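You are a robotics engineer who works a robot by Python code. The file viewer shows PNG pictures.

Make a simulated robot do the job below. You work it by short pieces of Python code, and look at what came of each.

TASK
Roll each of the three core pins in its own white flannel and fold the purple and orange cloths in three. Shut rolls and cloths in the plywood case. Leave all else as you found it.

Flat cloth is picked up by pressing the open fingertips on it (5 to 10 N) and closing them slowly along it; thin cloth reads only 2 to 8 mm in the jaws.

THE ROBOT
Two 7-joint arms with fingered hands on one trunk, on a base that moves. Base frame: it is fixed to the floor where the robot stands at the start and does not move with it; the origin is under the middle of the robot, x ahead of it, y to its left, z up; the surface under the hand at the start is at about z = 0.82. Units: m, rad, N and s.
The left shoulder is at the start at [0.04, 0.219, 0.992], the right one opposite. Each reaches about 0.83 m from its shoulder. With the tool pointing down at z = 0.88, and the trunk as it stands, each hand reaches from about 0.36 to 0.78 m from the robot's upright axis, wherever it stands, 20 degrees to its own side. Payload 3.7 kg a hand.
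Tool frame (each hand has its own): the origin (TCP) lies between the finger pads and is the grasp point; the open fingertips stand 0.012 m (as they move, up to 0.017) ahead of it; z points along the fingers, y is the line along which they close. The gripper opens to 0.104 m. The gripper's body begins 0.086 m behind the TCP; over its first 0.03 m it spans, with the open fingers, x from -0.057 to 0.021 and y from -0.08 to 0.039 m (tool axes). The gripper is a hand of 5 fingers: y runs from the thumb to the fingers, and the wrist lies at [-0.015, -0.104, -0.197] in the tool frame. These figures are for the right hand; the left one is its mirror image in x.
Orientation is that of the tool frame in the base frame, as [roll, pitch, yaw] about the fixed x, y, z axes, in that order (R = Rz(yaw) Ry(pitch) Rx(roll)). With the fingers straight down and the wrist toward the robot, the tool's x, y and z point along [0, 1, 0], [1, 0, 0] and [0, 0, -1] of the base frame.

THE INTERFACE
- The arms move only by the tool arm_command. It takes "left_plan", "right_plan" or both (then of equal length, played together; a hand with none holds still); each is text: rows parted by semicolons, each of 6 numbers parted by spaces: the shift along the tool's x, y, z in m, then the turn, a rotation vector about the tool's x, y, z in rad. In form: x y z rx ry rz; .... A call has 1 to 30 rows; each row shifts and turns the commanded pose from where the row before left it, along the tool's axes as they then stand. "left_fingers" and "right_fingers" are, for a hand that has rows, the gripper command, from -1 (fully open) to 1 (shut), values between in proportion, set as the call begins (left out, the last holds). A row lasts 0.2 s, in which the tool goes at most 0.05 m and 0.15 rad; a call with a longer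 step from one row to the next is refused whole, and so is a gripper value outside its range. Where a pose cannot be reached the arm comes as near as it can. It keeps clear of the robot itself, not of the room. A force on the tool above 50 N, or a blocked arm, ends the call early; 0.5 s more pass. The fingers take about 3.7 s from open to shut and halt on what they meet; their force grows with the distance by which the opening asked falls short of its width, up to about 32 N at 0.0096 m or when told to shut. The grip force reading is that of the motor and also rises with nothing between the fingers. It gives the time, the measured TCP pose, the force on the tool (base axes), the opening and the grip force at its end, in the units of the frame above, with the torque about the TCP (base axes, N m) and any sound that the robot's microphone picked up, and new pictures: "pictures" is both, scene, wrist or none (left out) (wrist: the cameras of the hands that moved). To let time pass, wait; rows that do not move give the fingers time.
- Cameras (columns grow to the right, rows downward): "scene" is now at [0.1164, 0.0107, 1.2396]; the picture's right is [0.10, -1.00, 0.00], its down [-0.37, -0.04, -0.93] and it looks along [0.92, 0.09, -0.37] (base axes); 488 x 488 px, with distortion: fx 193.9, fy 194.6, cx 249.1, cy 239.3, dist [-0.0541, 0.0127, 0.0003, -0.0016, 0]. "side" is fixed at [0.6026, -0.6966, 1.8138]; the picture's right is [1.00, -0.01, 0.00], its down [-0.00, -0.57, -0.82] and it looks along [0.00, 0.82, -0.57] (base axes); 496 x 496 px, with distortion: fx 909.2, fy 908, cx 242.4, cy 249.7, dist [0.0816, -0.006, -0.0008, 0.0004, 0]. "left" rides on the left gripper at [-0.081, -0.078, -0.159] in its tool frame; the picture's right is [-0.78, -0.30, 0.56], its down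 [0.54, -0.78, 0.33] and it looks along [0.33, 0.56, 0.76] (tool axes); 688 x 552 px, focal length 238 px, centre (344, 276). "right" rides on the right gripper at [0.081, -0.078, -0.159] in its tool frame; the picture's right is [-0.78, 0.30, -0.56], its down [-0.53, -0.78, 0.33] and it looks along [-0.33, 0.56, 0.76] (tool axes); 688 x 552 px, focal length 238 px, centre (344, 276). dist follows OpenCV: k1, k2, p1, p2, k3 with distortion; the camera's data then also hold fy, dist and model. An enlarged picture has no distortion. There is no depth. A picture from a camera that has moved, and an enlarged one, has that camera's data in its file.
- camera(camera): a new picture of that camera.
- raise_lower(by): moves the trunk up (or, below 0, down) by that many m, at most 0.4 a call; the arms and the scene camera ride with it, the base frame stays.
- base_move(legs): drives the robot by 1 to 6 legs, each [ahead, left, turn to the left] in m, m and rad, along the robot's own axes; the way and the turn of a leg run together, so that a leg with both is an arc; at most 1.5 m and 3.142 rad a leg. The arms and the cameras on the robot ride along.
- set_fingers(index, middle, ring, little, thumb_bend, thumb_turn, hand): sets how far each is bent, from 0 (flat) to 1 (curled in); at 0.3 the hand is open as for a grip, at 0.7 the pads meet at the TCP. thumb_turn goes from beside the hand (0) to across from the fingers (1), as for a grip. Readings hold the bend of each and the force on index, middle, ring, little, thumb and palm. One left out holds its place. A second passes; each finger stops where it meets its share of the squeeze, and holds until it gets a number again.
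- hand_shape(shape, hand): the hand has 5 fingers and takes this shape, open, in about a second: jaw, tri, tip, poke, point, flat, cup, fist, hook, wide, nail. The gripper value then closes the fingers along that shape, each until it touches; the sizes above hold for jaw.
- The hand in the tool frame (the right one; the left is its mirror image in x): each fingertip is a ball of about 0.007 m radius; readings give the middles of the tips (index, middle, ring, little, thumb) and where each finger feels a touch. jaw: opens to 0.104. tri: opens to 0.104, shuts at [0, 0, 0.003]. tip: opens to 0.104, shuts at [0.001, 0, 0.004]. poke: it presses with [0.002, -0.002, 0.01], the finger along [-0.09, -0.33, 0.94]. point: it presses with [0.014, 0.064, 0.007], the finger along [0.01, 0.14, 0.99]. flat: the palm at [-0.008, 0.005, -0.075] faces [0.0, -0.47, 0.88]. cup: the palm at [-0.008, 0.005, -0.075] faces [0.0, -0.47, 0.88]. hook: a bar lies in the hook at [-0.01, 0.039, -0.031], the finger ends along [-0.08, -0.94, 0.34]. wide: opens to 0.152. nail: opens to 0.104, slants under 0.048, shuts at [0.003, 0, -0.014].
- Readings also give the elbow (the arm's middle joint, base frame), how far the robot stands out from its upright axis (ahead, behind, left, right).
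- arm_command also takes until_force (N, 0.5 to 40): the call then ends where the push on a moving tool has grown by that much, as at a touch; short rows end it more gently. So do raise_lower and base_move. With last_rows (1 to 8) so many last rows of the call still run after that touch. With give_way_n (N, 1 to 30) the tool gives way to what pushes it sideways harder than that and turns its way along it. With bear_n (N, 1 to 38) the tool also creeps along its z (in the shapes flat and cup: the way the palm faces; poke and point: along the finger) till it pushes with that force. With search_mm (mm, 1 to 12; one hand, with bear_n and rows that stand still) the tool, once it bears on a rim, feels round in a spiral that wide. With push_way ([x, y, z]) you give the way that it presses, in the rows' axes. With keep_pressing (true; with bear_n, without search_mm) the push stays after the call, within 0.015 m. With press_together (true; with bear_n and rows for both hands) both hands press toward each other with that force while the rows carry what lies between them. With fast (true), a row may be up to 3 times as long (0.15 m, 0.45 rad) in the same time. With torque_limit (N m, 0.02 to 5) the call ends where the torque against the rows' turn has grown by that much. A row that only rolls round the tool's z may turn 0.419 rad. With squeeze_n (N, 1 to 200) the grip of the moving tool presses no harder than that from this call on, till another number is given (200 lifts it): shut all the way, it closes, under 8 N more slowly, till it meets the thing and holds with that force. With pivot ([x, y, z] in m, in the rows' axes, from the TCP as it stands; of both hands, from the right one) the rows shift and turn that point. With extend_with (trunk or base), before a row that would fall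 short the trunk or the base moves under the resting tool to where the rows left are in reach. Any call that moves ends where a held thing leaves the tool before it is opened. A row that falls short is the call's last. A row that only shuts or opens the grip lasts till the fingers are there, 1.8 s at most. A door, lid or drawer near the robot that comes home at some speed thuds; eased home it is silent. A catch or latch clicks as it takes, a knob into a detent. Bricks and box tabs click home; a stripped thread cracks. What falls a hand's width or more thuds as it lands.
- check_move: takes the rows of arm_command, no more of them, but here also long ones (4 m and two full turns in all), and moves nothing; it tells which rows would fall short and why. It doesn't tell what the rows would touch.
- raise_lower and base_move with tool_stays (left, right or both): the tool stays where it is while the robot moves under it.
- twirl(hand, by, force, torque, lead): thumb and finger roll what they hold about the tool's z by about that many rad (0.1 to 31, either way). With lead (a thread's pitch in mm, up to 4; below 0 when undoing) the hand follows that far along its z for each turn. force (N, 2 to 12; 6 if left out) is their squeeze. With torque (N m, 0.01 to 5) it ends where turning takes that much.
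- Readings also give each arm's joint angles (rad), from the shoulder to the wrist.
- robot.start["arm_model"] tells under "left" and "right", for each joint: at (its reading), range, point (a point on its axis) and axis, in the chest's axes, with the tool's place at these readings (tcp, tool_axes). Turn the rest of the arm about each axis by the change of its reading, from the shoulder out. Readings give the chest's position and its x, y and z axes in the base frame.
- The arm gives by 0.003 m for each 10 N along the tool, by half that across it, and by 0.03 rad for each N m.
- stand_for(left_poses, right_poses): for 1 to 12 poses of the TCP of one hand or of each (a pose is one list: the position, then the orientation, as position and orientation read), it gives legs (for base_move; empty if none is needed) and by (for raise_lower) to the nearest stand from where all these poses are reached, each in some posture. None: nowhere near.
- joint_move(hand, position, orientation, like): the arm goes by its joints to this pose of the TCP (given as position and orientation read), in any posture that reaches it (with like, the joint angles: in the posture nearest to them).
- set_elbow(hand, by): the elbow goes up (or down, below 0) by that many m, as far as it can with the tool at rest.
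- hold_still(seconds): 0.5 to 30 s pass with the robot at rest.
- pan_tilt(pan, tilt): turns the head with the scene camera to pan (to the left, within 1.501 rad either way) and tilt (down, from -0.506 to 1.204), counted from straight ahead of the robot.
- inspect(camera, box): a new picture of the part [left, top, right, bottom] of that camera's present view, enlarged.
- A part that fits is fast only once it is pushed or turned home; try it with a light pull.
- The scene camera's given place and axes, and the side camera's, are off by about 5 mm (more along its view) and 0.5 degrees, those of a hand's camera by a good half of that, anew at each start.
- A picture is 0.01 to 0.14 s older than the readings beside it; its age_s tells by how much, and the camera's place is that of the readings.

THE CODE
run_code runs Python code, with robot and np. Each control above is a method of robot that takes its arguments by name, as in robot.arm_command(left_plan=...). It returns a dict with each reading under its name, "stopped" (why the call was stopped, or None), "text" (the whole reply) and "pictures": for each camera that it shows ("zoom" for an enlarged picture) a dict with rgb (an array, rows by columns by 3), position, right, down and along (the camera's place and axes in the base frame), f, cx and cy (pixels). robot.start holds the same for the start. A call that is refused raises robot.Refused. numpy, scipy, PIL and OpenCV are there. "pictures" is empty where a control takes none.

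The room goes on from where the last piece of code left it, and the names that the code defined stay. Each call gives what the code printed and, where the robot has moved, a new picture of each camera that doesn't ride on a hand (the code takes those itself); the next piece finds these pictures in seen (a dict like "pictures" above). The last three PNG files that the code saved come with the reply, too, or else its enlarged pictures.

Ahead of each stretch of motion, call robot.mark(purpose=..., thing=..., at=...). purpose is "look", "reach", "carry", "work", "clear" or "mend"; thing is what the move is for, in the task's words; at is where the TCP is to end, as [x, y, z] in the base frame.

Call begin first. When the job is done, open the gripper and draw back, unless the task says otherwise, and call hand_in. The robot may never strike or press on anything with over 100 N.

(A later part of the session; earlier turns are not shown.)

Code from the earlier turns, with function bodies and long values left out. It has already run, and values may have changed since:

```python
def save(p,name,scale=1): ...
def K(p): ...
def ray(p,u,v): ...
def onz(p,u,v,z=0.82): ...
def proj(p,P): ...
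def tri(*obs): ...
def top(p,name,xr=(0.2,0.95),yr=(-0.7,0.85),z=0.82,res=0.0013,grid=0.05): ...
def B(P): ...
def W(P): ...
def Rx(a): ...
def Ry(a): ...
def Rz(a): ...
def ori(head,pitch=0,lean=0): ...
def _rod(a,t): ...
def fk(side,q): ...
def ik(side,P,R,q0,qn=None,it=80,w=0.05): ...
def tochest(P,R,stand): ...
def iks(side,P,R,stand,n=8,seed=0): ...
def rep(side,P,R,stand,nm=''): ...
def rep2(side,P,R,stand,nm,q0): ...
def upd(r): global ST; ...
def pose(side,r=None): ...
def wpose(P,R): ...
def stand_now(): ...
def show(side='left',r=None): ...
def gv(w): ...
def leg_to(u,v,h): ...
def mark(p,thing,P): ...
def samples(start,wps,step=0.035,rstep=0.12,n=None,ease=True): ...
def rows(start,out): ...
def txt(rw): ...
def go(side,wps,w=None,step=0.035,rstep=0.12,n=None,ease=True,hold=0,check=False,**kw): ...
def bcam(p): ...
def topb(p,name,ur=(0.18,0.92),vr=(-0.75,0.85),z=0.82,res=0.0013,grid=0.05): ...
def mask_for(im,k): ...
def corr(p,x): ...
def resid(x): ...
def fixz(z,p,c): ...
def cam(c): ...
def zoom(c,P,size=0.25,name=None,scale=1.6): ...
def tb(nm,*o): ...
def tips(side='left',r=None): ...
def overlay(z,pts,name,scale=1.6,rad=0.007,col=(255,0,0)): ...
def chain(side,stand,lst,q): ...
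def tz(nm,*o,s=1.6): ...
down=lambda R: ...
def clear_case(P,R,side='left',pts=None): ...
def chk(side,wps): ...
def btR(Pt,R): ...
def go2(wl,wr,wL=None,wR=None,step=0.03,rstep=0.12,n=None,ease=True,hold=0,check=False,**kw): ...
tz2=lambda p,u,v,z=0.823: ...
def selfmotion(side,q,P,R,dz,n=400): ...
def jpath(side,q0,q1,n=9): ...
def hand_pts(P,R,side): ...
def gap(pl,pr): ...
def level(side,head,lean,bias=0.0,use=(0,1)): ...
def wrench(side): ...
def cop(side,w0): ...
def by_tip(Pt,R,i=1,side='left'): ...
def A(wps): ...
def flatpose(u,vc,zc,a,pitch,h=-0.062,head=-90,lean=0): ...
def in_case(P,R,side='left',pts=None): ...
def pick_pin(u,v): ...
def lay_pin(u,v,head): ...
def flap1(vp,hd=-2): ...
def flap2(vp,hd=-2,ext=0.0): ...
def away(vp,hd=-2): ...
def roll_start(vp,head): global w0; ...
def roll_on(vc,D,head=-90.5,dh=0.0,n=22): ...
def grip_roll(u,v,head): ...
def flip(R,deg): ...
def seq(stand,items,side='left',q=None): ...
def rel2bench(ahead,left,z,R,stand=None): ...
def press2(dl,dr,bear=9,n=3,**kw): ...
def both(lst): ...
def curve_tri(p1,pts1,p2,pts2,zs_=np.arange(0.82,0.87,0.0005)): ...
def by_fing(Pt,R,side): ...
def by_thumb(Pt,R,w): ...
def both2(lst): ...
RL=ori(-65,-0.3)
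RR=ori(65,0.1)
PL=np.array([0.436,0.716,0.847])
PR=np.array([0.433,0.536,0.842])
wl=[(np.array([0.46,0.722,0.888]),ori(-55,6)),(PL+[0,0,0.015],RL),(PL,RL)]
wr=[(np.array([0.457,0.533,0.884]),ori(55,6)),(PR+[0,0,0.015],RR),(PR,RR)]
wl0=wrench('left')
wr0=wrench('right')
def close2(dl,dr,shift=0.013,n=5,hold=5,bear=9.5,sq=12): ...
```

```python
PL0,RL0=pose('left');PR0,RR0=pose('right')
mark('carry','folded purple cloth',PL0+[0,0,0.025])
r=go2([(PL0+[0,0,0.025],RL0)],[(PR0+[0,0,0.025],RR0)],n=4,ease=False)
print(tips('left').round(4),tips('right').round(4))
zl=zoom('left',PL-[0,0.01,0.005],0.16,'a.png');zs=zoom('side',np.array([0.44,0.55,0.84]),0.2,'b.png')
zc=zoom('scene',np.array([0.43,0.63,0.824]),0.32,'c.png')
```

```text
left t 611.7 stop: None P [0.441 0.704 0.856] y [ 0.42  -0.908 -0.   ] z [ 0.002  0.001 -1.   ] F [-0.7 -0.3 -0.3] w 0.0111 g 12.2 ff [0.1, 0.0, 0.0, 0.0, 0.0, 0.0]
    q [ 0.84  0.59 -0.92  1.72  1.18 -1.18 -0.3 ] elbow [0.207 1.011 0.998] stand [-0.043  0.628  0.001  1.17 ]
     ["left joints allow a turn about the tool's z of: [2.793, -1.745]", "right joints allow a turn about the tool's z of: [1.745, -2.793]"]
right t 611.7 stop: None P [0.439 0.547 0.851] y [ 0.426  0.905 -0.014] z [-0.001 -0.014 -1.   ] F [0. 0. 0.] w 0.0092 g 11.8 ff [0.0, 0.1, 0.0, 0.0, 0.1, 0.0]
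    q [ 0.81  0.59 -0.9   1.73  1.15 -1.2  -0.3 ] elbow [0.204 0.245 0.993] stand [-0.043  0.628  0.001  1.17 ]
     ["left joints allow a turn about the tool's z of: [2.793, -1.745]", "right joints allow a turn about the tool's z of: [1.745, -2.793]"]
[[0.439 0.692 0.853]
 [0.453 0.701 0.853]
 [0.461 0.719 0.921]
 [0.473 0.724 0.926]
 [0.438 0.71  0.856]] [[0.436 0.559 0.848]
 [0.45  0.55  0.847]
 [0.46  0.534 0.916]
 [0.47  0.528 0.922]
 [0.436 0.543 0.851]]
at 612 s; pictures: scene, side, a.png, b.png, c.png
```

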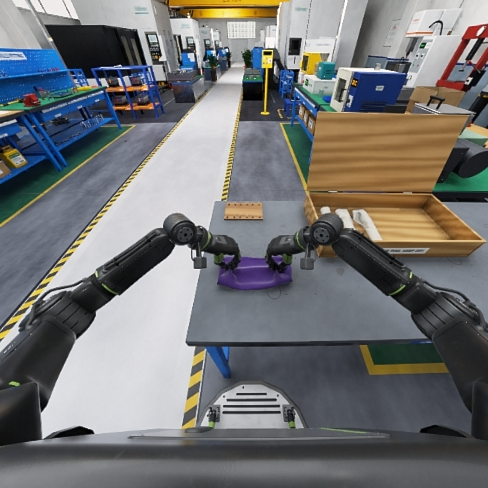

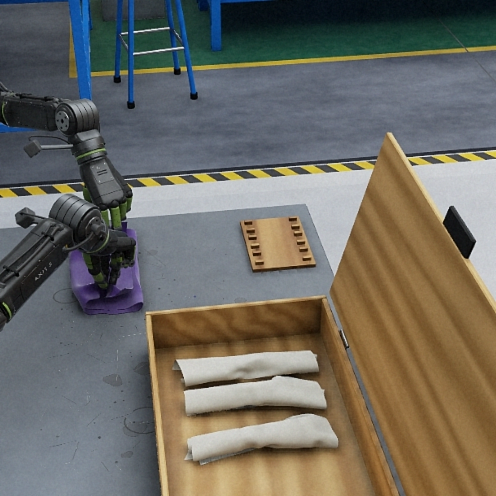

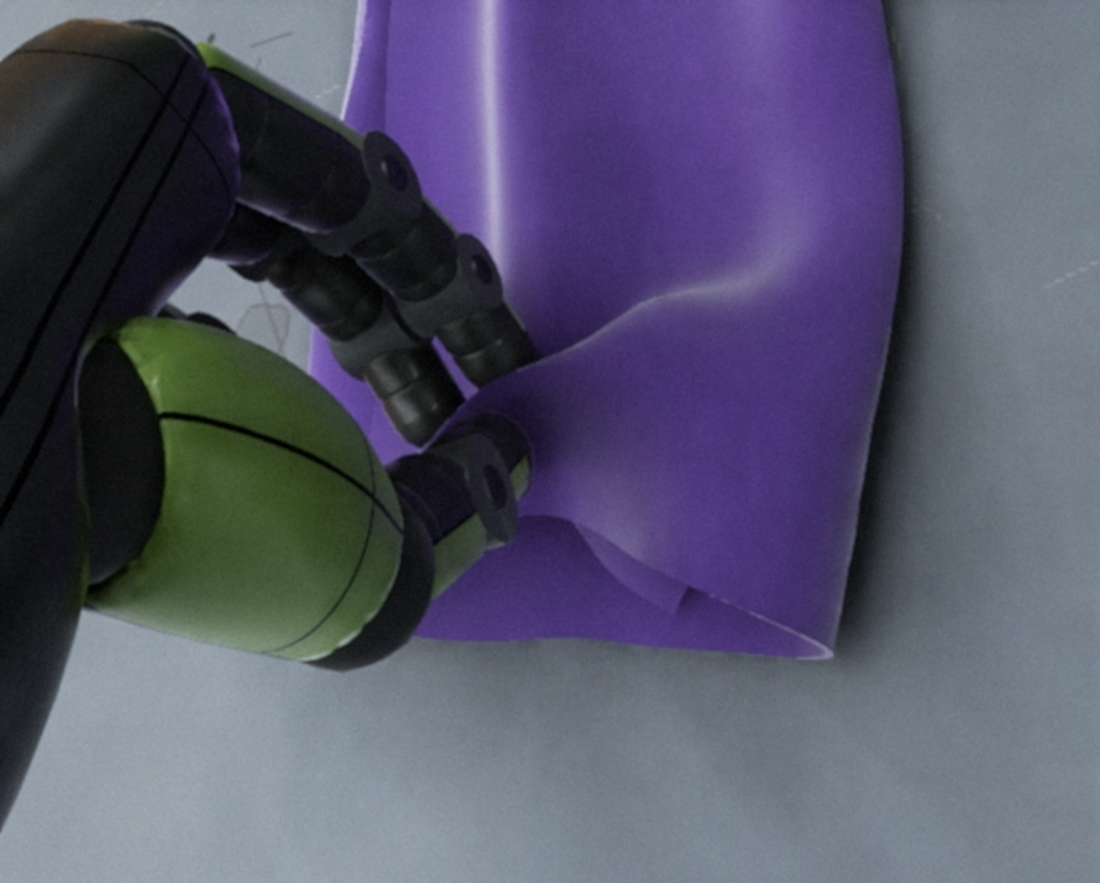

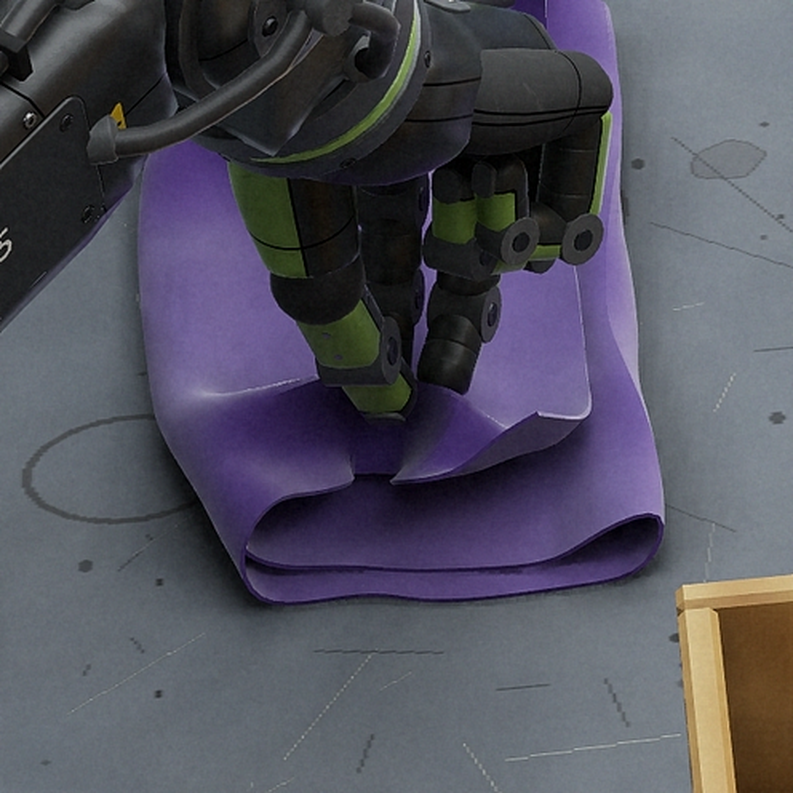

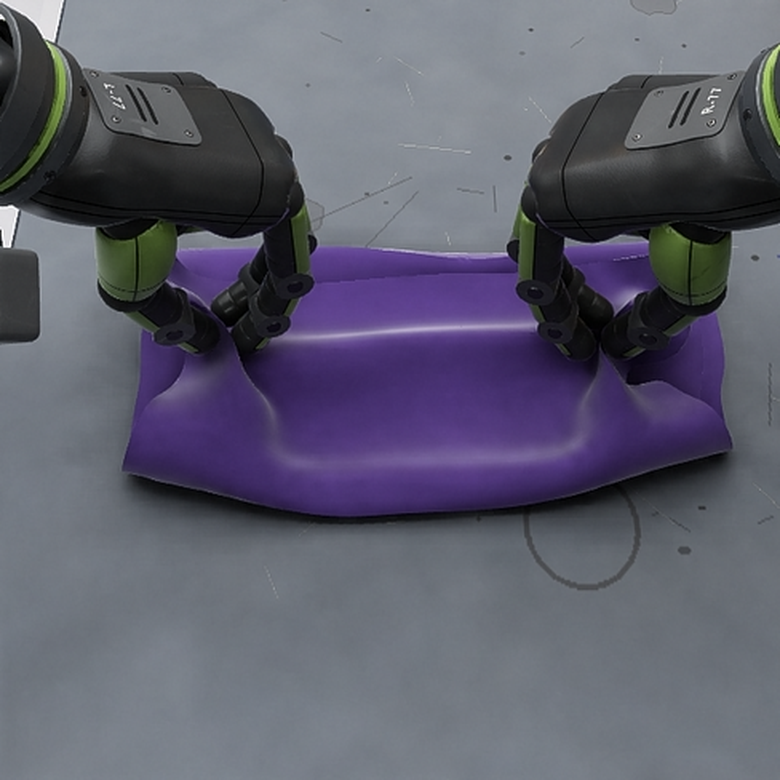

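```python
mark('mend','folded purple cloth',PL0)
PL,RL=pose('left');PR,RR=pose('right')
r=go2([(PL0+[0,0,0.002],RL0)],[(PR0+[0,0,0.002],RR0)],n=4,ease=False)
def open2(w=0.032,shiftL=0.013,shiftR=0.013,n=5,hold=2,bear=3):
    def pl_(s): return ';'.join(['0 %.5f 0 0 0 0'%(-s/n) for i in range(n)]+['0 0 0 0 0 0']*hold)
    r=upd(robot.arm_command(left_plan=pl_(shiftL),right_plan=pl_(shiftR),bear_n=bear,left_fingers=gv(w),right_fingers=gv(w)));show('left');show('right');return r
r=go2([],[],n=0,hold=2,bear_n=3)
r=open2()
PL,RL=pose('left');PR,RR=pose('right')
r=go2([(PL+[0,0.002,0.008],RL),(PL+[0,0.010,0.014],RL)],[(PR+[0,-0.002,0.008],RR),(PR+[0,-0.014,0.014],RR)],n=3,ease=False)
print(tips('left').round(4),tips('right').round(4))
zl=zoom('left',np.array([0.435,0.735,0.83]),0.16,'a.png');zr=zoom('right',np.array([0.435,0.505,0.825]),0.16,'b.png')
zs=zoom('side',np.array([0.44,0.55,0.84]),0.2,'c.png')
```

```text
left t 613.1 stop: None P [0.441 0.703 0.839] y [ 0.418 -0.909  0.009] z [ 0.001 -0.009 -1.   ] F [-0.6  0.4  0.5] w 0.0111 g 11.7 ff [0.0, 0.1, 0.1, 0.0, 0.1, 0.0]
    q [ 0.81  0.58 -0.93  1.69  1.17 -1.14 -0.33] elbow [0.202 1.01  0.991] stand [-0.043  0.628  0.001  1.17 ]
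     ["left joints allow a turn about the tool's z of: [2.618, -1.92]", "right joints allow a turn about the tool's z of: [2.094, -2.618]"]
right t 613.1 stop: None P [0.439 0.548 0.834] y [ 0.426  0.905 -0.014] z [-0.001 -0.014 -1.   ] F [-0.1 -0.2  1. ] w 0.0067 g 11.7 ff [0.1, 0.1, 0.0, 0.0, 0.0, 0.0]
    q [ 0.79  0.59 -0.91  1.7   1.14 -1.17 -0.32] elbow [0.2   0.247 0.987] stand [-0.043  0.628  0.001  1.17 ]
     ["left joints allow a turn about the tool's z of: [2.618, -1.92]", "right joints allow a turn about the tool's z of: [2.094, -2.618]"]
left t 613.9 stop: None P [0.442 0.703 0.838] y [ 0.418 -0.909  0.009] z [ 0.002 -0.009 -1.   ] F [-1.1  0.2  2.8] w 0.0112 g 11.7 ff [0.0, 0.0, 0.1, 0.1, 0.1, 0.1]
    q [ 0.81  0.58 -0.93  1.69  1.17 -1.14 -0.33] elbow [0.202 1.01  0.991] stand [-0.043  0.628  0.001  1.17 ]
     ["left joints allow a turn about the tool's z of: [2.618, -1.92]", "right joints allow a turn about the tool's z of: [2.094, -2.618]"]
right t 613.9 stop: None P [0.439 0.549 0.834] y [ 0.426  0.905 -0.012] z [-0.    -0.013 -1.   ] F [ 0.1 -0.2  1.5] w 0.0069 g 12.6 ff [0.0, 0.0, 0.0, 0.0, 0.0, 0.0]
    q [ 0.79  0.59 -0.91  1.7   1.14 -1.16 -0.32] elbow [0.2   0.247 0.987] stand [-0.043  0.628  0.001  1.17 ]
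     ["left joints allow a turn about the tool's z of: [2.618, -1.92]", "right joints allow a turn about the tool's z of: [2.094, -2.618]"]
left t 615.8 stop: None P [0.436 0.715 0.838] y [ 0.418 -0.908  0.011] z [ 0.002 -0.011 -1.   ] F [-0.1 -1.   1.6] w 0.0248 g 2.5 ff [0.0, 0.0, 0.1, 0.1, 0.0, 0.0]
    q [ 0.79  0.62 -0.92  1.71  1.19 -1.14 -0.34] elbow [0.196 1.019 0.992] stand [-0.043  0.629  0.001  1.17 ]
     ["left joints allow a turn about the tool's z of: [2.793, -1.92]", "right joints allow a turn about the tool's z of: [2.094, -2.793]"]
right t 615.8 stop: None P [0.434 0.537 0.833] y [ 0.426  0.905 -0.012] z [-0.001 -0.012 -1.   ] F [0.2 1.2 1.7] w 0.0252 g 2.3 ff [0.1, 0.0, 0.1, 0.0, 0.0, 0.1]
    q [ 0.77  0.62 -0.9   1.73  1.15 -1.16 -0.33] elbow [0.192 0.237 0.988] stand [-0.043  0.629  0.001  1.17 ]
     ["left joints allow a turn about the tool's z of: [2.793, -1.92]", "right joints allow a turn about the tool's z of: [2.094, -2.793]"]
left t 617.1 stop: None P [0.436 0.725 0.851] y [ 0.418 -0.909  0.009] z [ 0.001 -0.009 -1.   ] F [-0.4  0.1 -0.3] w 0.0316 g 0.0 ff [0.0, 0.0, 0.1, 0.0, 0.1, 0.1]
    q [ 0.8   0.65 -0.9   1.74  1.22 -1.16 -0.35] elbow [0.194 1.027 0.998] stand [-0.043  0.628  0.001  1.17 ]
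     ["left joints allow a turn about the tool's z of: [2.793, -1.745]", "right joints allow a turn about the tool's z of: [1.745, -2.793]"]
right t 617.1 stop: None P [0.433 0.523 0.846] y [ 0.426  0.905 -0.006] z [-0.002 -0.005 -1.   ] F [-0.  -0.3  0.1] w 0.0301 g 0.1 ff [0.0, 0.1, 0.0, 0.0, 0.0, 0.0]
    q [ 0.78  0.66 -0.87  1.75  1.2  -1.18 -0.34] elbow [0.189 0.226 0.994] stand [-0.043  0.628  0.001  1.17 ]
     ["left joints allow a turn about the tool's z of: [2.793, -1.745]", "right joints allow a turn about the tool's z of: [1.745, -2.793]"]
[[0.439 0.701 0.846]
 [0.454 0.707 0.846]
 [0.457 0.741 0.906]
 [0.466 0.748 0.912]
 [0.425 0.746 0.847]] [[0.436 0.547 0.842]
 [0.451 0.54  0.842]
 [0.454 0.507 0.902]
 [0.464 0.5   0.907]
 [0.423 0.501 0.844]]
at 617 s; pictures: scene, side, a.png, b.png, c.png
```

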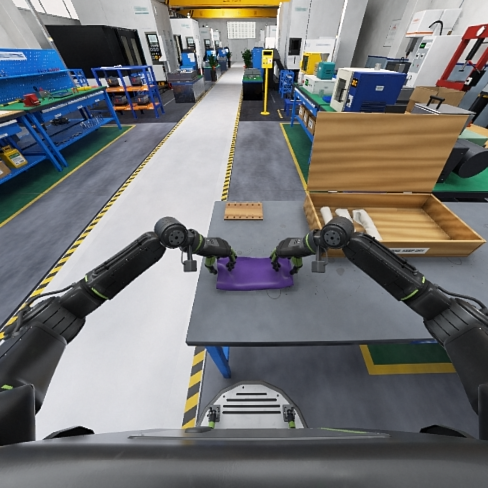

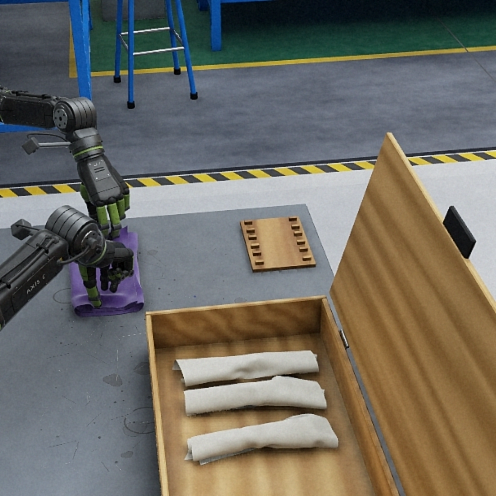

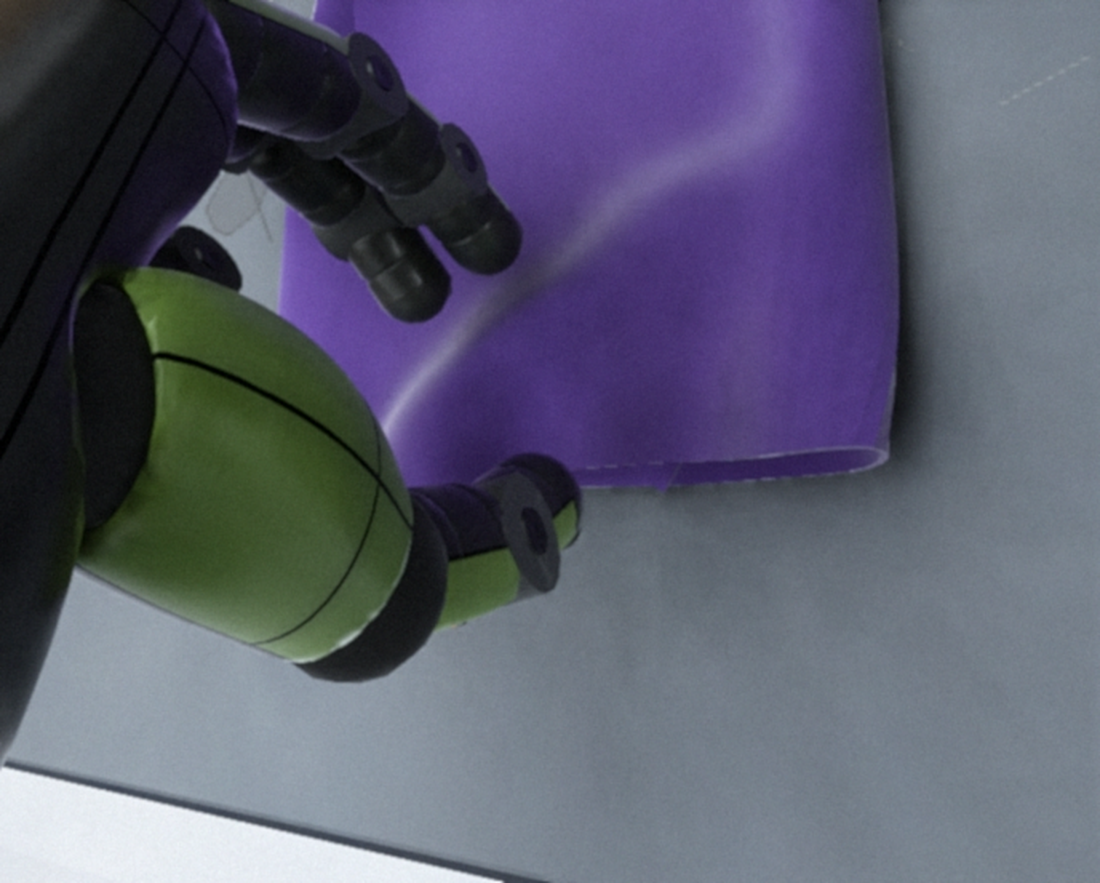

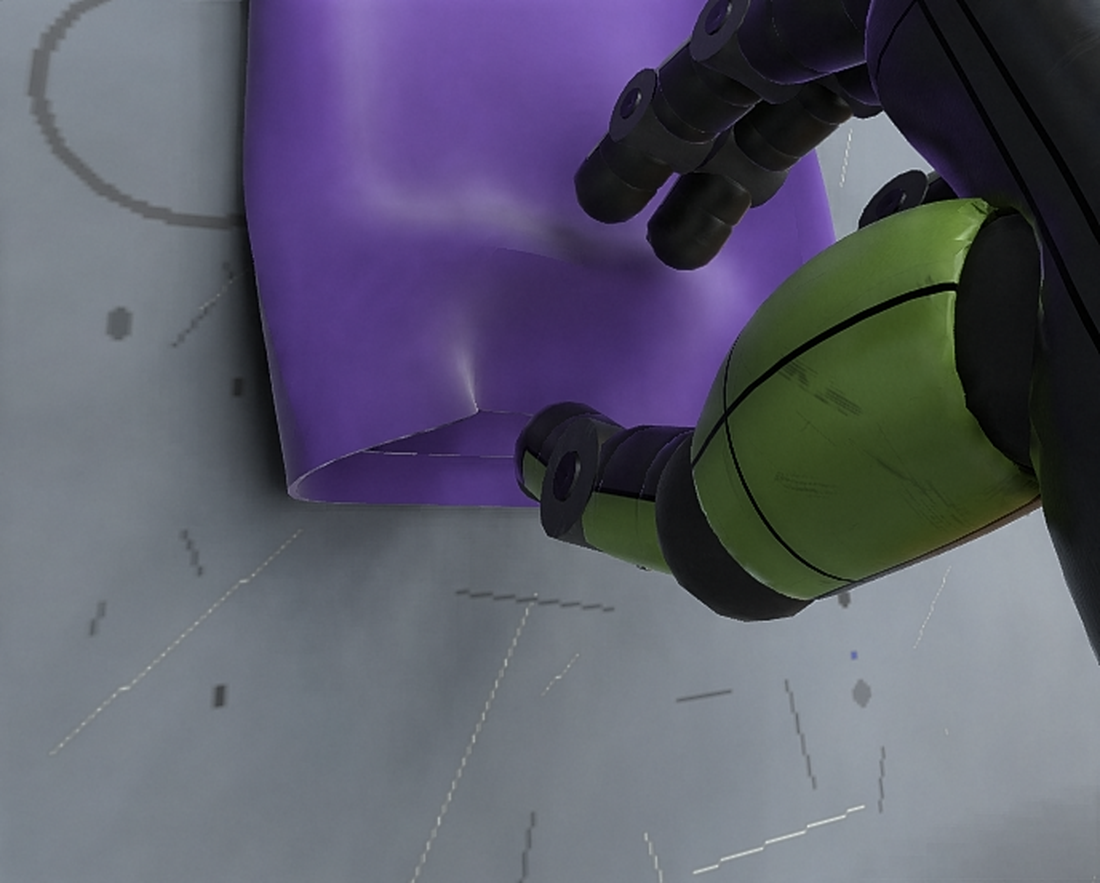

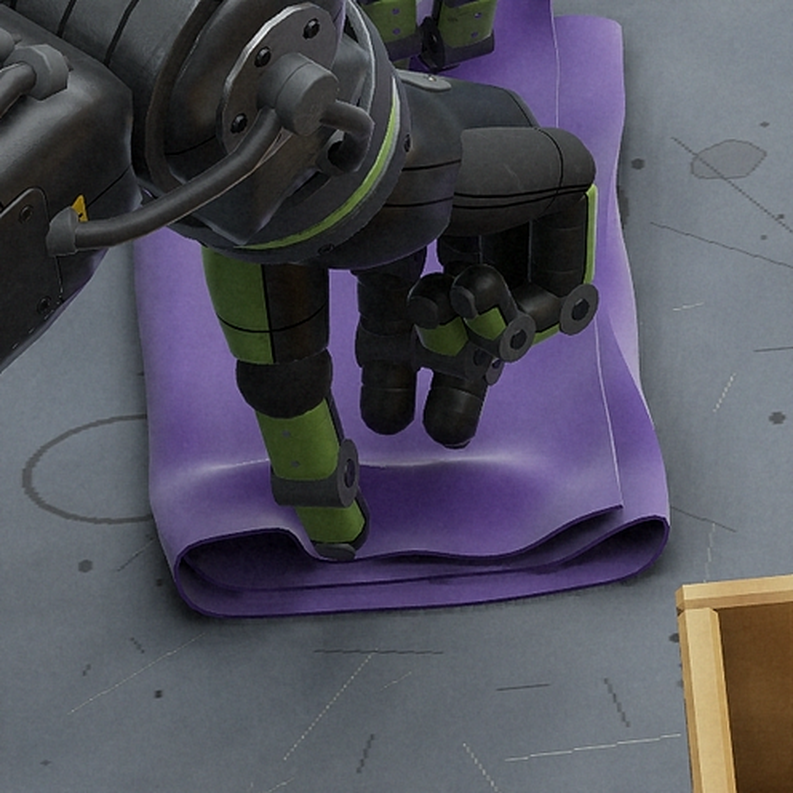

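```python
for z in (0.829,):
    print('L',z,[B(onz(zl,x/1.6,y/1.6,z)).round(4)[:2].tolist() for x,y in [(600,488),(600,467),(885,460),(665,490)]])
for z in (0.823,):
    print('R',z,[B(onz(zr,x/1.6,y/1.6,z)).round(4)[:2].tolist() for x,y in [(500,505),(490,457),(500,412),(290,492)]])
zc=zoom('scene',np.array([0.43,0.63,0.824]),0.32,'a.png')
topb(zc,'b.png',(0.32,0.56),(0.45,0.80),0.823,0.0004,0.02)
topb(zs,'c.png',(0.34,0.54),(0.46,0.58),0.823,0.0002,0.01)
```

```text
L 0.829 [[0.4259, 0.7425], [0.426, 0.739], [0.3776, 0.738], [0.4138, 0.7427]]
R 0.823 [[0.425, 0.4949], [0.4233, 0.503], [0.4254, 0.5107], [0.3881, 0.4984]]
at 617 s; pictures: a.png, b.png, c.png
```

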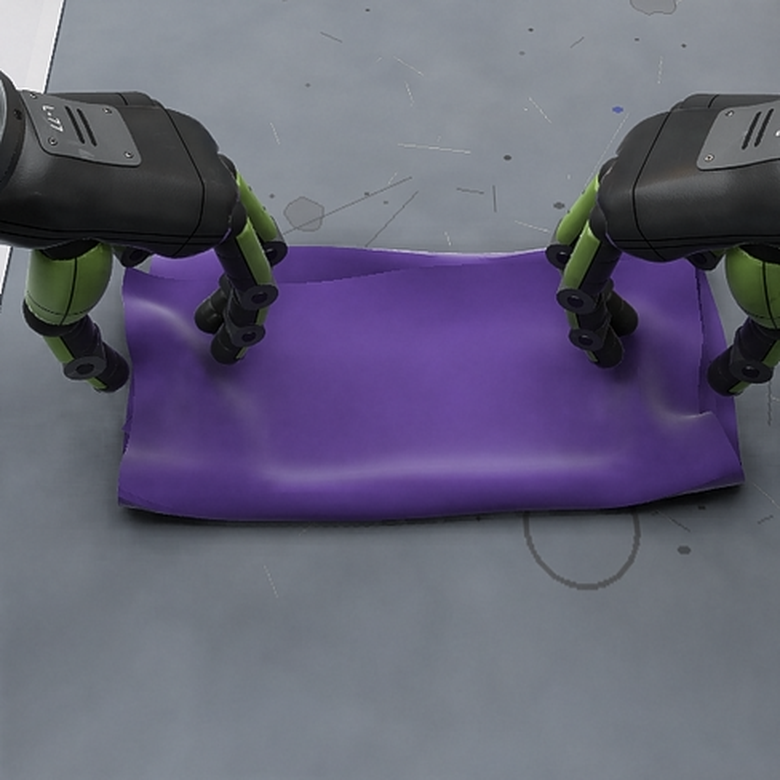

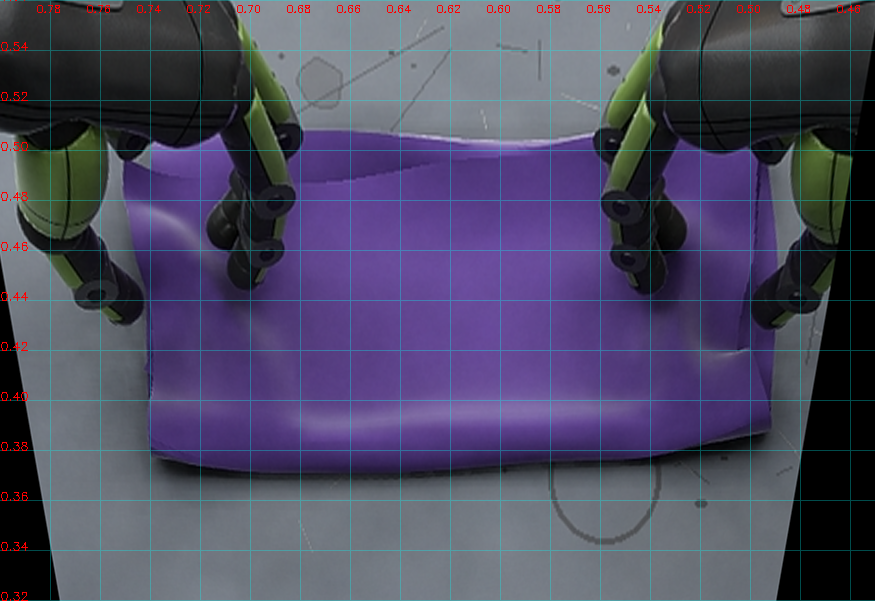

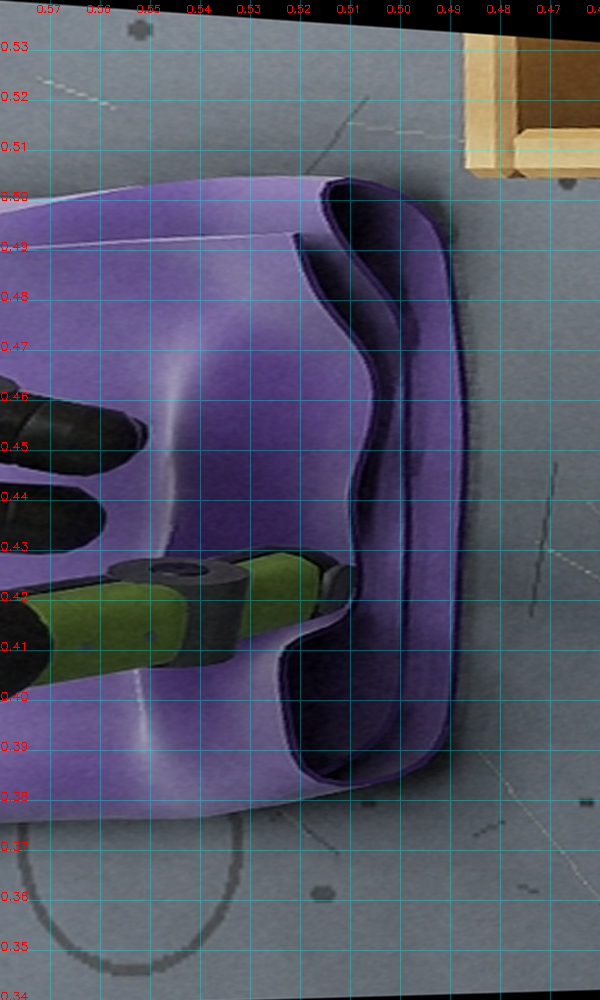

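```python
RL=ori(-65,-0.4);RR=ori(65,0.2)
PL,_=pose('left');PR,_=pose('right')
wl0=wrench('left');wr0=wrench('right')
mark('mend','folded purple cloth',PL+[0,0.002,-0.014])
r=go2([(PL+[0.001,0.002,-0.005],RL),(PL+[0.001,0.002,-0.018],RL)],[(PR+[0.001,-0.007,-0.005],RR),(PR+[0.001,-0.007,-0.018],RR)],n=5,ease=False,until_force=2.5)
r=press2(0,0,bear=9,n=4)
print(tips('left').round(4),tips('right').round(4))
zl=zoom('left',np.array([0.435,0.735,0.83]),0.12,'a.png');zr=zoom('right',np.array([0.435,0.505,0.825]),0.12,'b.png')
zs=zoom('side',np.array([0.44,0.52,0.83]),0.15,'c.png')
```

```text
left t 618.7 stop: stopped in row 5 (left hand): the force on the tool changed by as much as was asked; the commanded pose now lies on the row's line, as far along as the tool got P [0.437 0.727 0.838] y [ 0.426 -0.905  0.009] z [-0.001 -0.01  -1.   ] F [-0.4  0.3  0.9] w 0.0329 g 0.0 ff [0.1, 0.0, 0.0, 0.0, 0.0, 0.0]
    q [ 0.78  0.65 -0.9   1.72  1.21 -1.14 -0.36] elbow [0.19  1.026 0.994] stand [-0.043  0.628  0.001  1.17 ]
     ["left joints allow a turn about the tool's z of: [2.793, -2.094]", "right joints allow a turn about the tool's z of: [2.094, -2.793]", "stopped in row 5 (left hand): the force on the tool changed by as much as was asked; the commanded pose now lies on the row's line, as far along as the tool got"]
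right t 618.7 stop: stopped in row 5 (left hand): the force on the tool changed by as much as was asked; the commanded pose now lies on the row's line, as far along as the tool got P [0.435 0.515 0.835] y [ 0.426  0.905 -0.006] z [-0.002 -0.005 -1.   ] F [-0.2 -0.2  0.2] w 0.0301 g 0.0 ff [0.0, 0.0, 0.0, 0.0, 0.0, 0.1]
    q [ 0.76  0.67 -0.87  1.73  1.2  -1.15 -0.38] elbow [0.184 0.224 0.992] stand [-0.043  0.628  0.001  1.17 ]
     ["left joints allow a turn about the tool's z of: [2.793, -2.094]", "right joints allow a turn about the tool's z of: [2.094, -2.793]", "stopped in row 5 (left hand): the force on the tool changed by as much as was asked; the commanded pose now lies on the row's line, as far along as the tool got"]
left t 620.3 stop: None P [0.438 0.726 0.838] y [ 0.426 -0.905  0.016] z [ 0.008 -0.013 -1.   ] F [-1.6  0.5 10.5] w 0.0325 g 0.1 ff [0.1, 0.0, 0.1, 0.1, 0.0, 0.0]
    q [ 0.78  0.64 -0.9   1.71  1.2  -1.13 -0.37] elbow [0.19  1.025 0.993] stand [-0.043  0.628  0.001  1.17 ]
     ["left joints allow a turn about the tool's z of: [2.793, -1.92]", "right joints allow a turn about the tool's z of: [1.92, -2.793]"]
right t 620.3 stop: None P [0.435 0.516 0.832] y [0.426 0.905 0.005] z [ 0.006  0.002 -1.   ] F [ 0.3 -1.   8.4] w 0.0316 g 0.1 ff [0.1, 0.1, 0.1, 0.0, 0.0, 0.0]
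    q [ 0.75  0.67 -0.87  1.72  1.2  -1.14 -0.39] elbow [0.183 0.225 0.99 ] stand [-0.043  0.628  0.001  1.17 ]
     ["left joints allow a turn about the tool's z of: [2.793, -1.92]", "right joints allow a turn about the tool's z of: [1.92, -2.793]"]
('F', array([-1.2,  0.5, 10.8]), 'cop(tool x,y)', array([-0.005,  0.023])) ('F', array([ 0.3, -0.8,  8.3]), 'cop(tool x,y)', array([-0.005,  0.019]))
[[0.439 0.702 0.834]
 [0.455 0.709 0.836]
 [0.457 0.744 0.892]
 [0.467 0.75  0.899]
 [0.427 0.747 0.834]] [[0.436 0.54  0.829]
 [0.452 0.533 0.83 ]
 [0.455 0.5   0.889]
 [0.466 0.493 0.893]
 [0.425 0.494 0.83 ]]
at 620 s; pictures: scene, side, a.png, b.png, c.png
```

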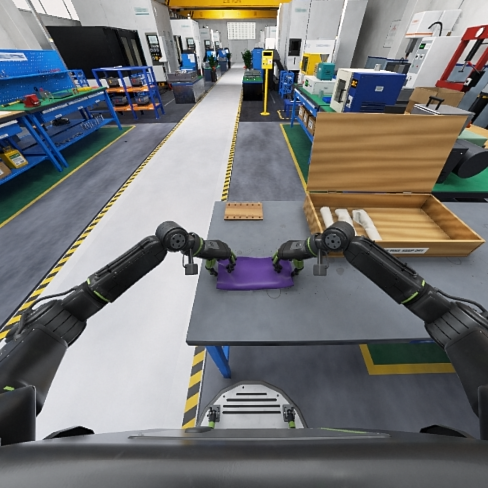

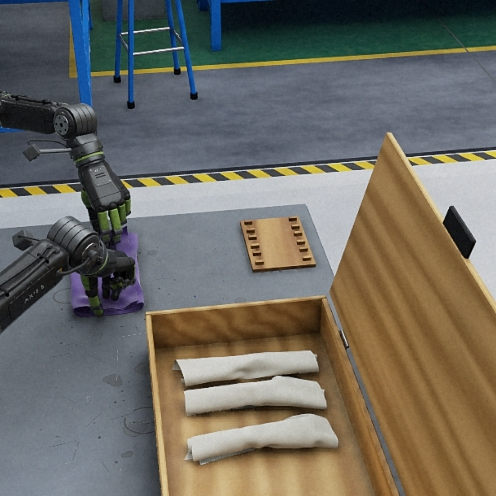

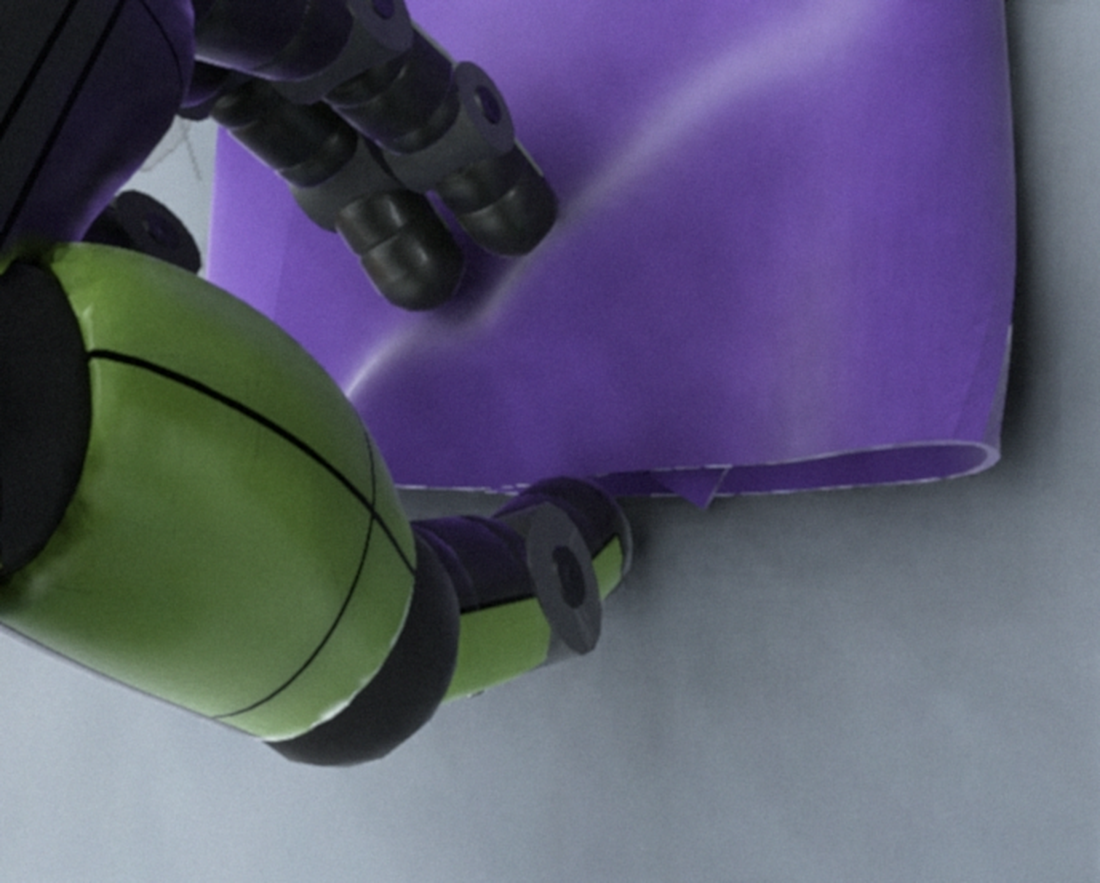

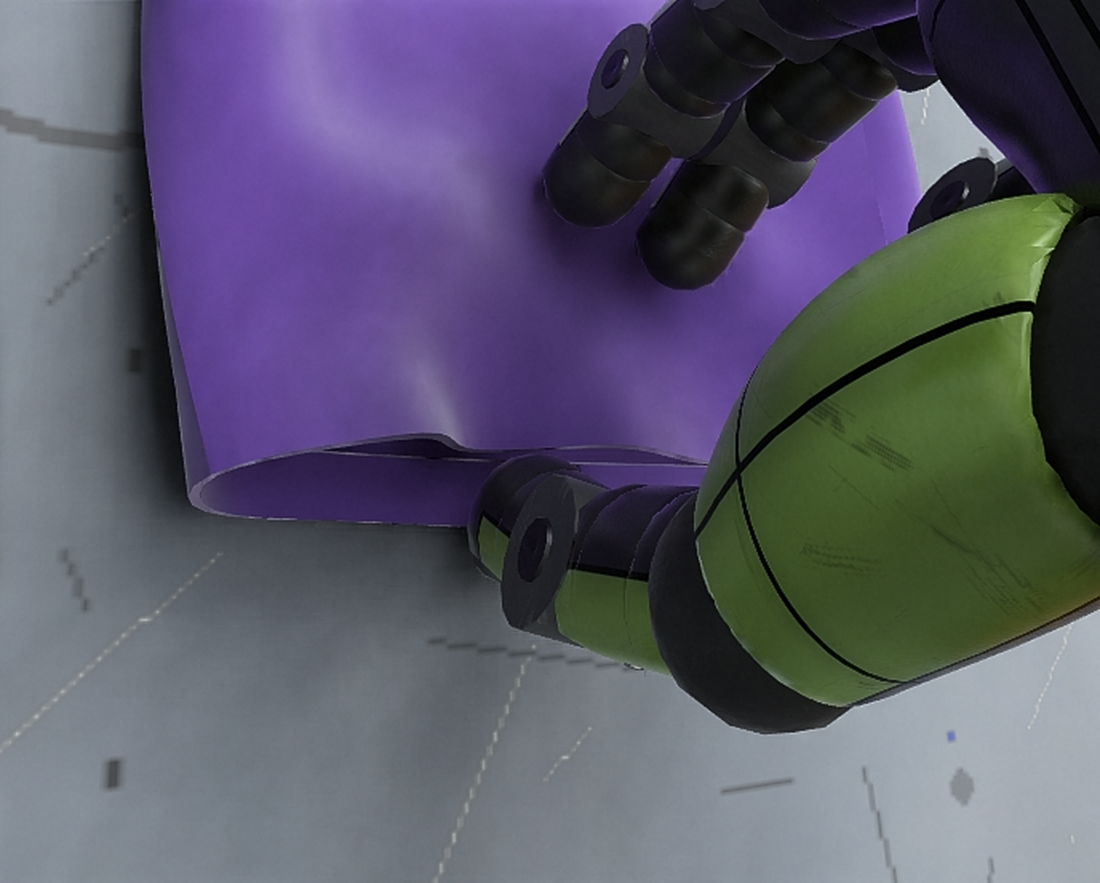

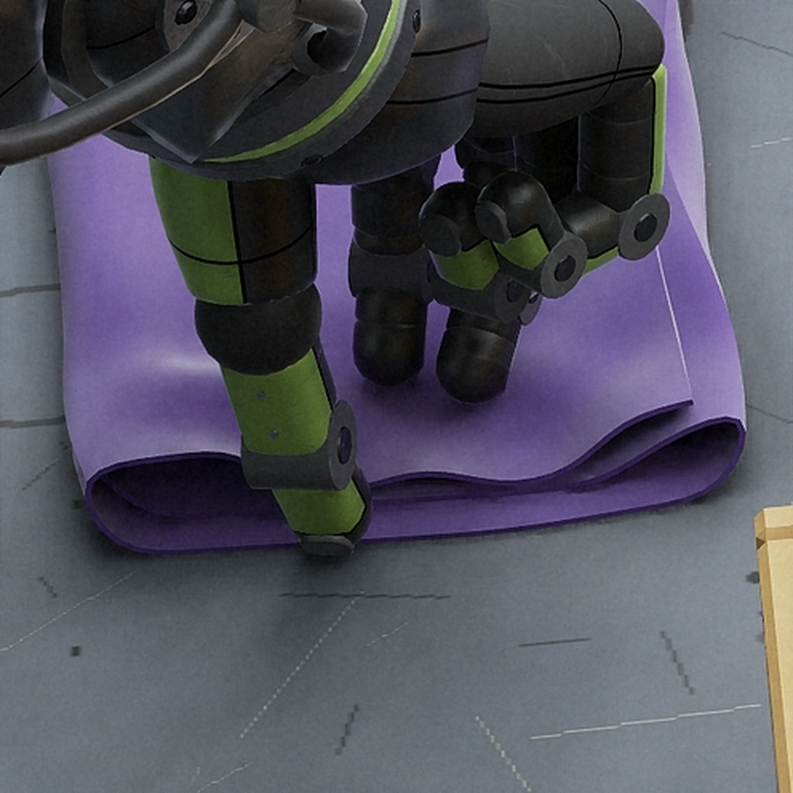

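```python
r=press2(-1.3,-1.1,bear=9)
```

```text
left t 621.6 stop: None P [0.437 0.727 0.838] y [ 0.424 -0.905  0.039] z [ 0.02  -0.033 -0.999] F [-1.8  1.9 10.1] w 0.0319 g 0.0 ff [0.0, 0.1, 0.0, 0.0, 0.1, 0.0]
    q [ 0.77  0.65 -0.89  1.72  1.21 -1.1  -0.38] elbow [0.186 1.028 0.991] stand [-0.043  0.629  0.001  1.17 ]
     ["left joints allow a turn about the tool's z of: [2.793, -1.92]", "right joints allow a turn about the tool's z of: [1.92, -2.793]"]
right t 621.6 stop: None P [0.435 0.516 0.832] y [0.423 0.906 0.021] z [ 0.017  0.015 -1.   ] F [-1.4 -1.3  8.9] w 0.0319 g 0.1 ff [0.0, 0.0, 0.1, 0.1, 0.7, 0.0]
    q [ 0.74  0.68 -0.86  1.72  1.21 -1.12 -0.41] elbow [0.18  0.222 0.989] stand [-0.043  0.629  0.001  1.17 ]
     ["left joints allow a turn about the tool's z of: [2.793, -1.92]", "right joints allow a turn about the tool's z of: [1.92, -2.793]"]
('F', array([-1.5,  1.8, 10.4]), 'cop(tool x,y)', array([-0.   ,  0.023])) ('F', array([-1.4, -1. ,  8.8]), 'cop(tool x,y)', array([-0.008,  0.014]))
at 622 s; pictures: scene, side
```

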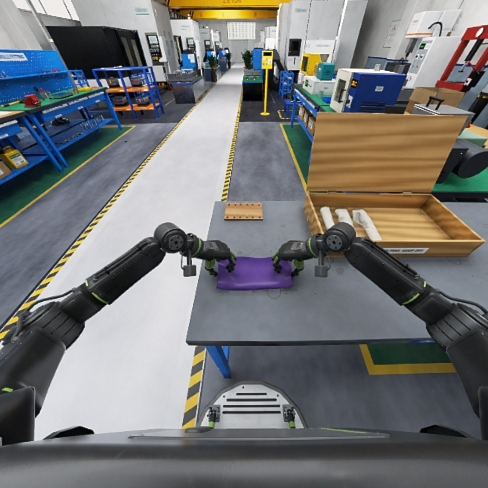

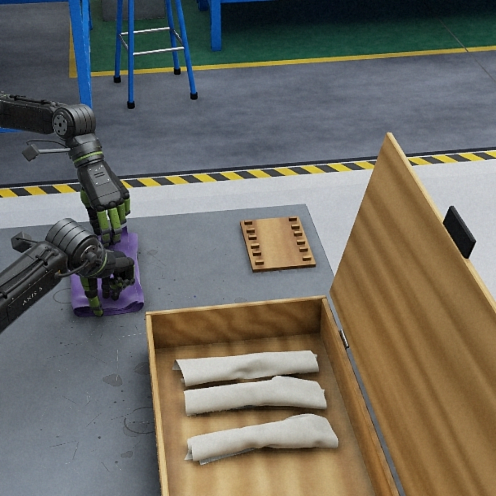

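```python
r=press2(-1.4,-0.7,bear=9)
```

```text
left t 623.2 stop: None P [0.437 0.727 0.838] y [ 0.425 -0.904  0.053] z [ 0.028 -0.045 -0.999] F [-1.6  1.1 10.1] w 0.0318 g 0.0 ff [0.0, 0.0, 0.0, 0.0, 8.5, 0.0]
    q [ 0.76  0.66 -0.89  1.72  1.22 -1.09 -0.39] elbow [0.184 1.03  0.99 ] stand [-0.043  0.628  0.001  1.17 ]
     ["left joints allow a turn about the tool's z of: [2.793, -1.92]", "right joints allow a turn about the tool's z of: [1.92, -2.793]"]
right t 623.2 stop: None P [0.435 0.516 0.832] y [0.421 0.907 0.035] z [ 0.023  0.028 -0.999] F [-1.4 -0.7  8.7] w 0.0319 g 0.1 ff [0.1, 0.0, 0.1, 0.0, 2.9, 0.0]
    q [ 0.73  0.68 -0.86  1.72  1.22 -1.1  -0.42] elbow [0.178 0.221 0.988] stand [-0.043  0.628  0.001  1.17 ]
     ["left joints allow a turn about the tool's z of: [2.793, -1.92]", "right joints allow a turn about the tool's z of: [1.92, -2.793]"]
('F', array([-1.2,  1.1, 10.4]), 'cop(tool x,y)', array([-0.002, -0.017])) ('F', array([-1.4, -0.4,  8.6]), 'cop(tool x,y)', array([-0.005,  0.   ]))
at 623 s; pictures: scene, side
```

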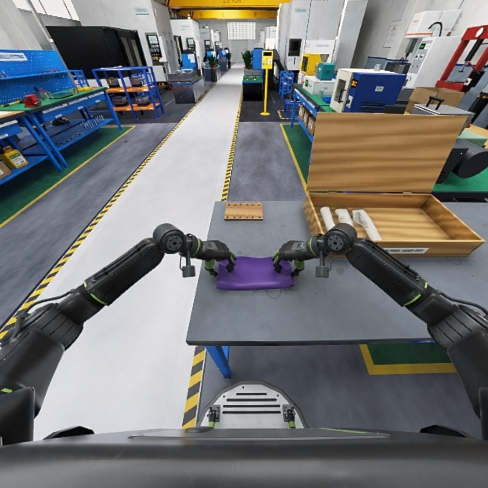

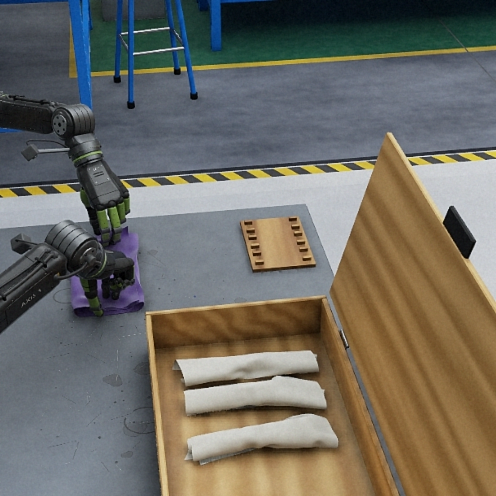

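```python
def close3(dl,dr,shift=0.013,n=5,hold=5,bear=6,sq=14):
    def pl_(d): return ';'.join(['0 %.5f 0 %.5f 0 0'%(shift/n,np.radians(d)/n) for i in range(n)]+['0 0 0 0 0 0']*hold)
    r=upd(robot.arm_command(left_plan=pl_(dl),right_plan=pl_(dr),bear_n=bear,left_fingers=1,right_fingers=1,squeeze_n=sq));show('left');show('right');print(cop('left',wl0),cop('right',wr0));return r
r=close3(-3.5,-3.8)
print(tips('left').round(4),tips('right').round(4))
zl=zoom('left',np.array([0.435,0.725,0.83]),0.14,'a.png');zr=zoom('right',np.array([0.435,0.515,0.825]),0.14,'b.png')
zs=zoom('side',np.array([0.44,0.53,0.83]),0.17,'c.png')
```

```text
left t 625.7 stop: None P [0.443 0.715 0.84 ] y [ 0.424 -0.898  0.113] z [ 0.053 -0.1   -0.994] F [-0.6 -0.4  4.3] w 0.0 g 14.0 ff [0.1, 0.0, 0.0, 0.1, 0.1, 0.0]
    q [ 0.74  0.65 -0.87  1.72  1.23 -1.03 -0.41] elbow [0.182 1.026 0.985] stand [-0.043  0.629  0.001  1.17 ]
     ["left joints allow a turn about the tool's z of: [2.793, -2.094]", "right joints allow a turn about the tool's z of: [2.269, -2.793]"]
right t 625.7 stop: None P [0.44  0.528 0.833] y [0.418 0.904 0.095] z [ 0.045  0.085 -0.995] F [-0.8  1.4  4.9] w 0.0 g 14.0 ff [0.0, 0.0, 0.1, 0.1, 0.0, 0.0]
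    q [ 0.71  0.67 -0.84  1.72  1.23 -1.05 -0.44] elbow [0.176 0.225 0.983] stand [-0.043  0.629  0.001  1.17 ]
     ["left joints allow a turn about the tool's z of: [2.793, -2.094]", "right joints allow a turn about the tool's z of: [2.269, -2.793]"]
('F', array([-0.2, -0.5,  4.6]), 'cop(tool x,y)', array([ 0.001, -0.001])) ('F', array([-0.8,  1.7,  4.8]), 'cop(tool x,y)', array([-0.015, -0.013]))
[[0.435 0.71  0.835]
 [0.455 0.719 0.837]
 [0.457 0.739 0.902]
 [0.469 0.744 0.906]
 [0.439 0.725 0.836]] [[0.433 0.531 0.83 ]
 [0.452 0.525 0.829]
 [0.457 0.506 0.894]
 [0.467 0.501 0.899]
 [0.44  0.523 0.829]]
at 626 s; pictures: scene, side, a.png, b.png, c.png
```

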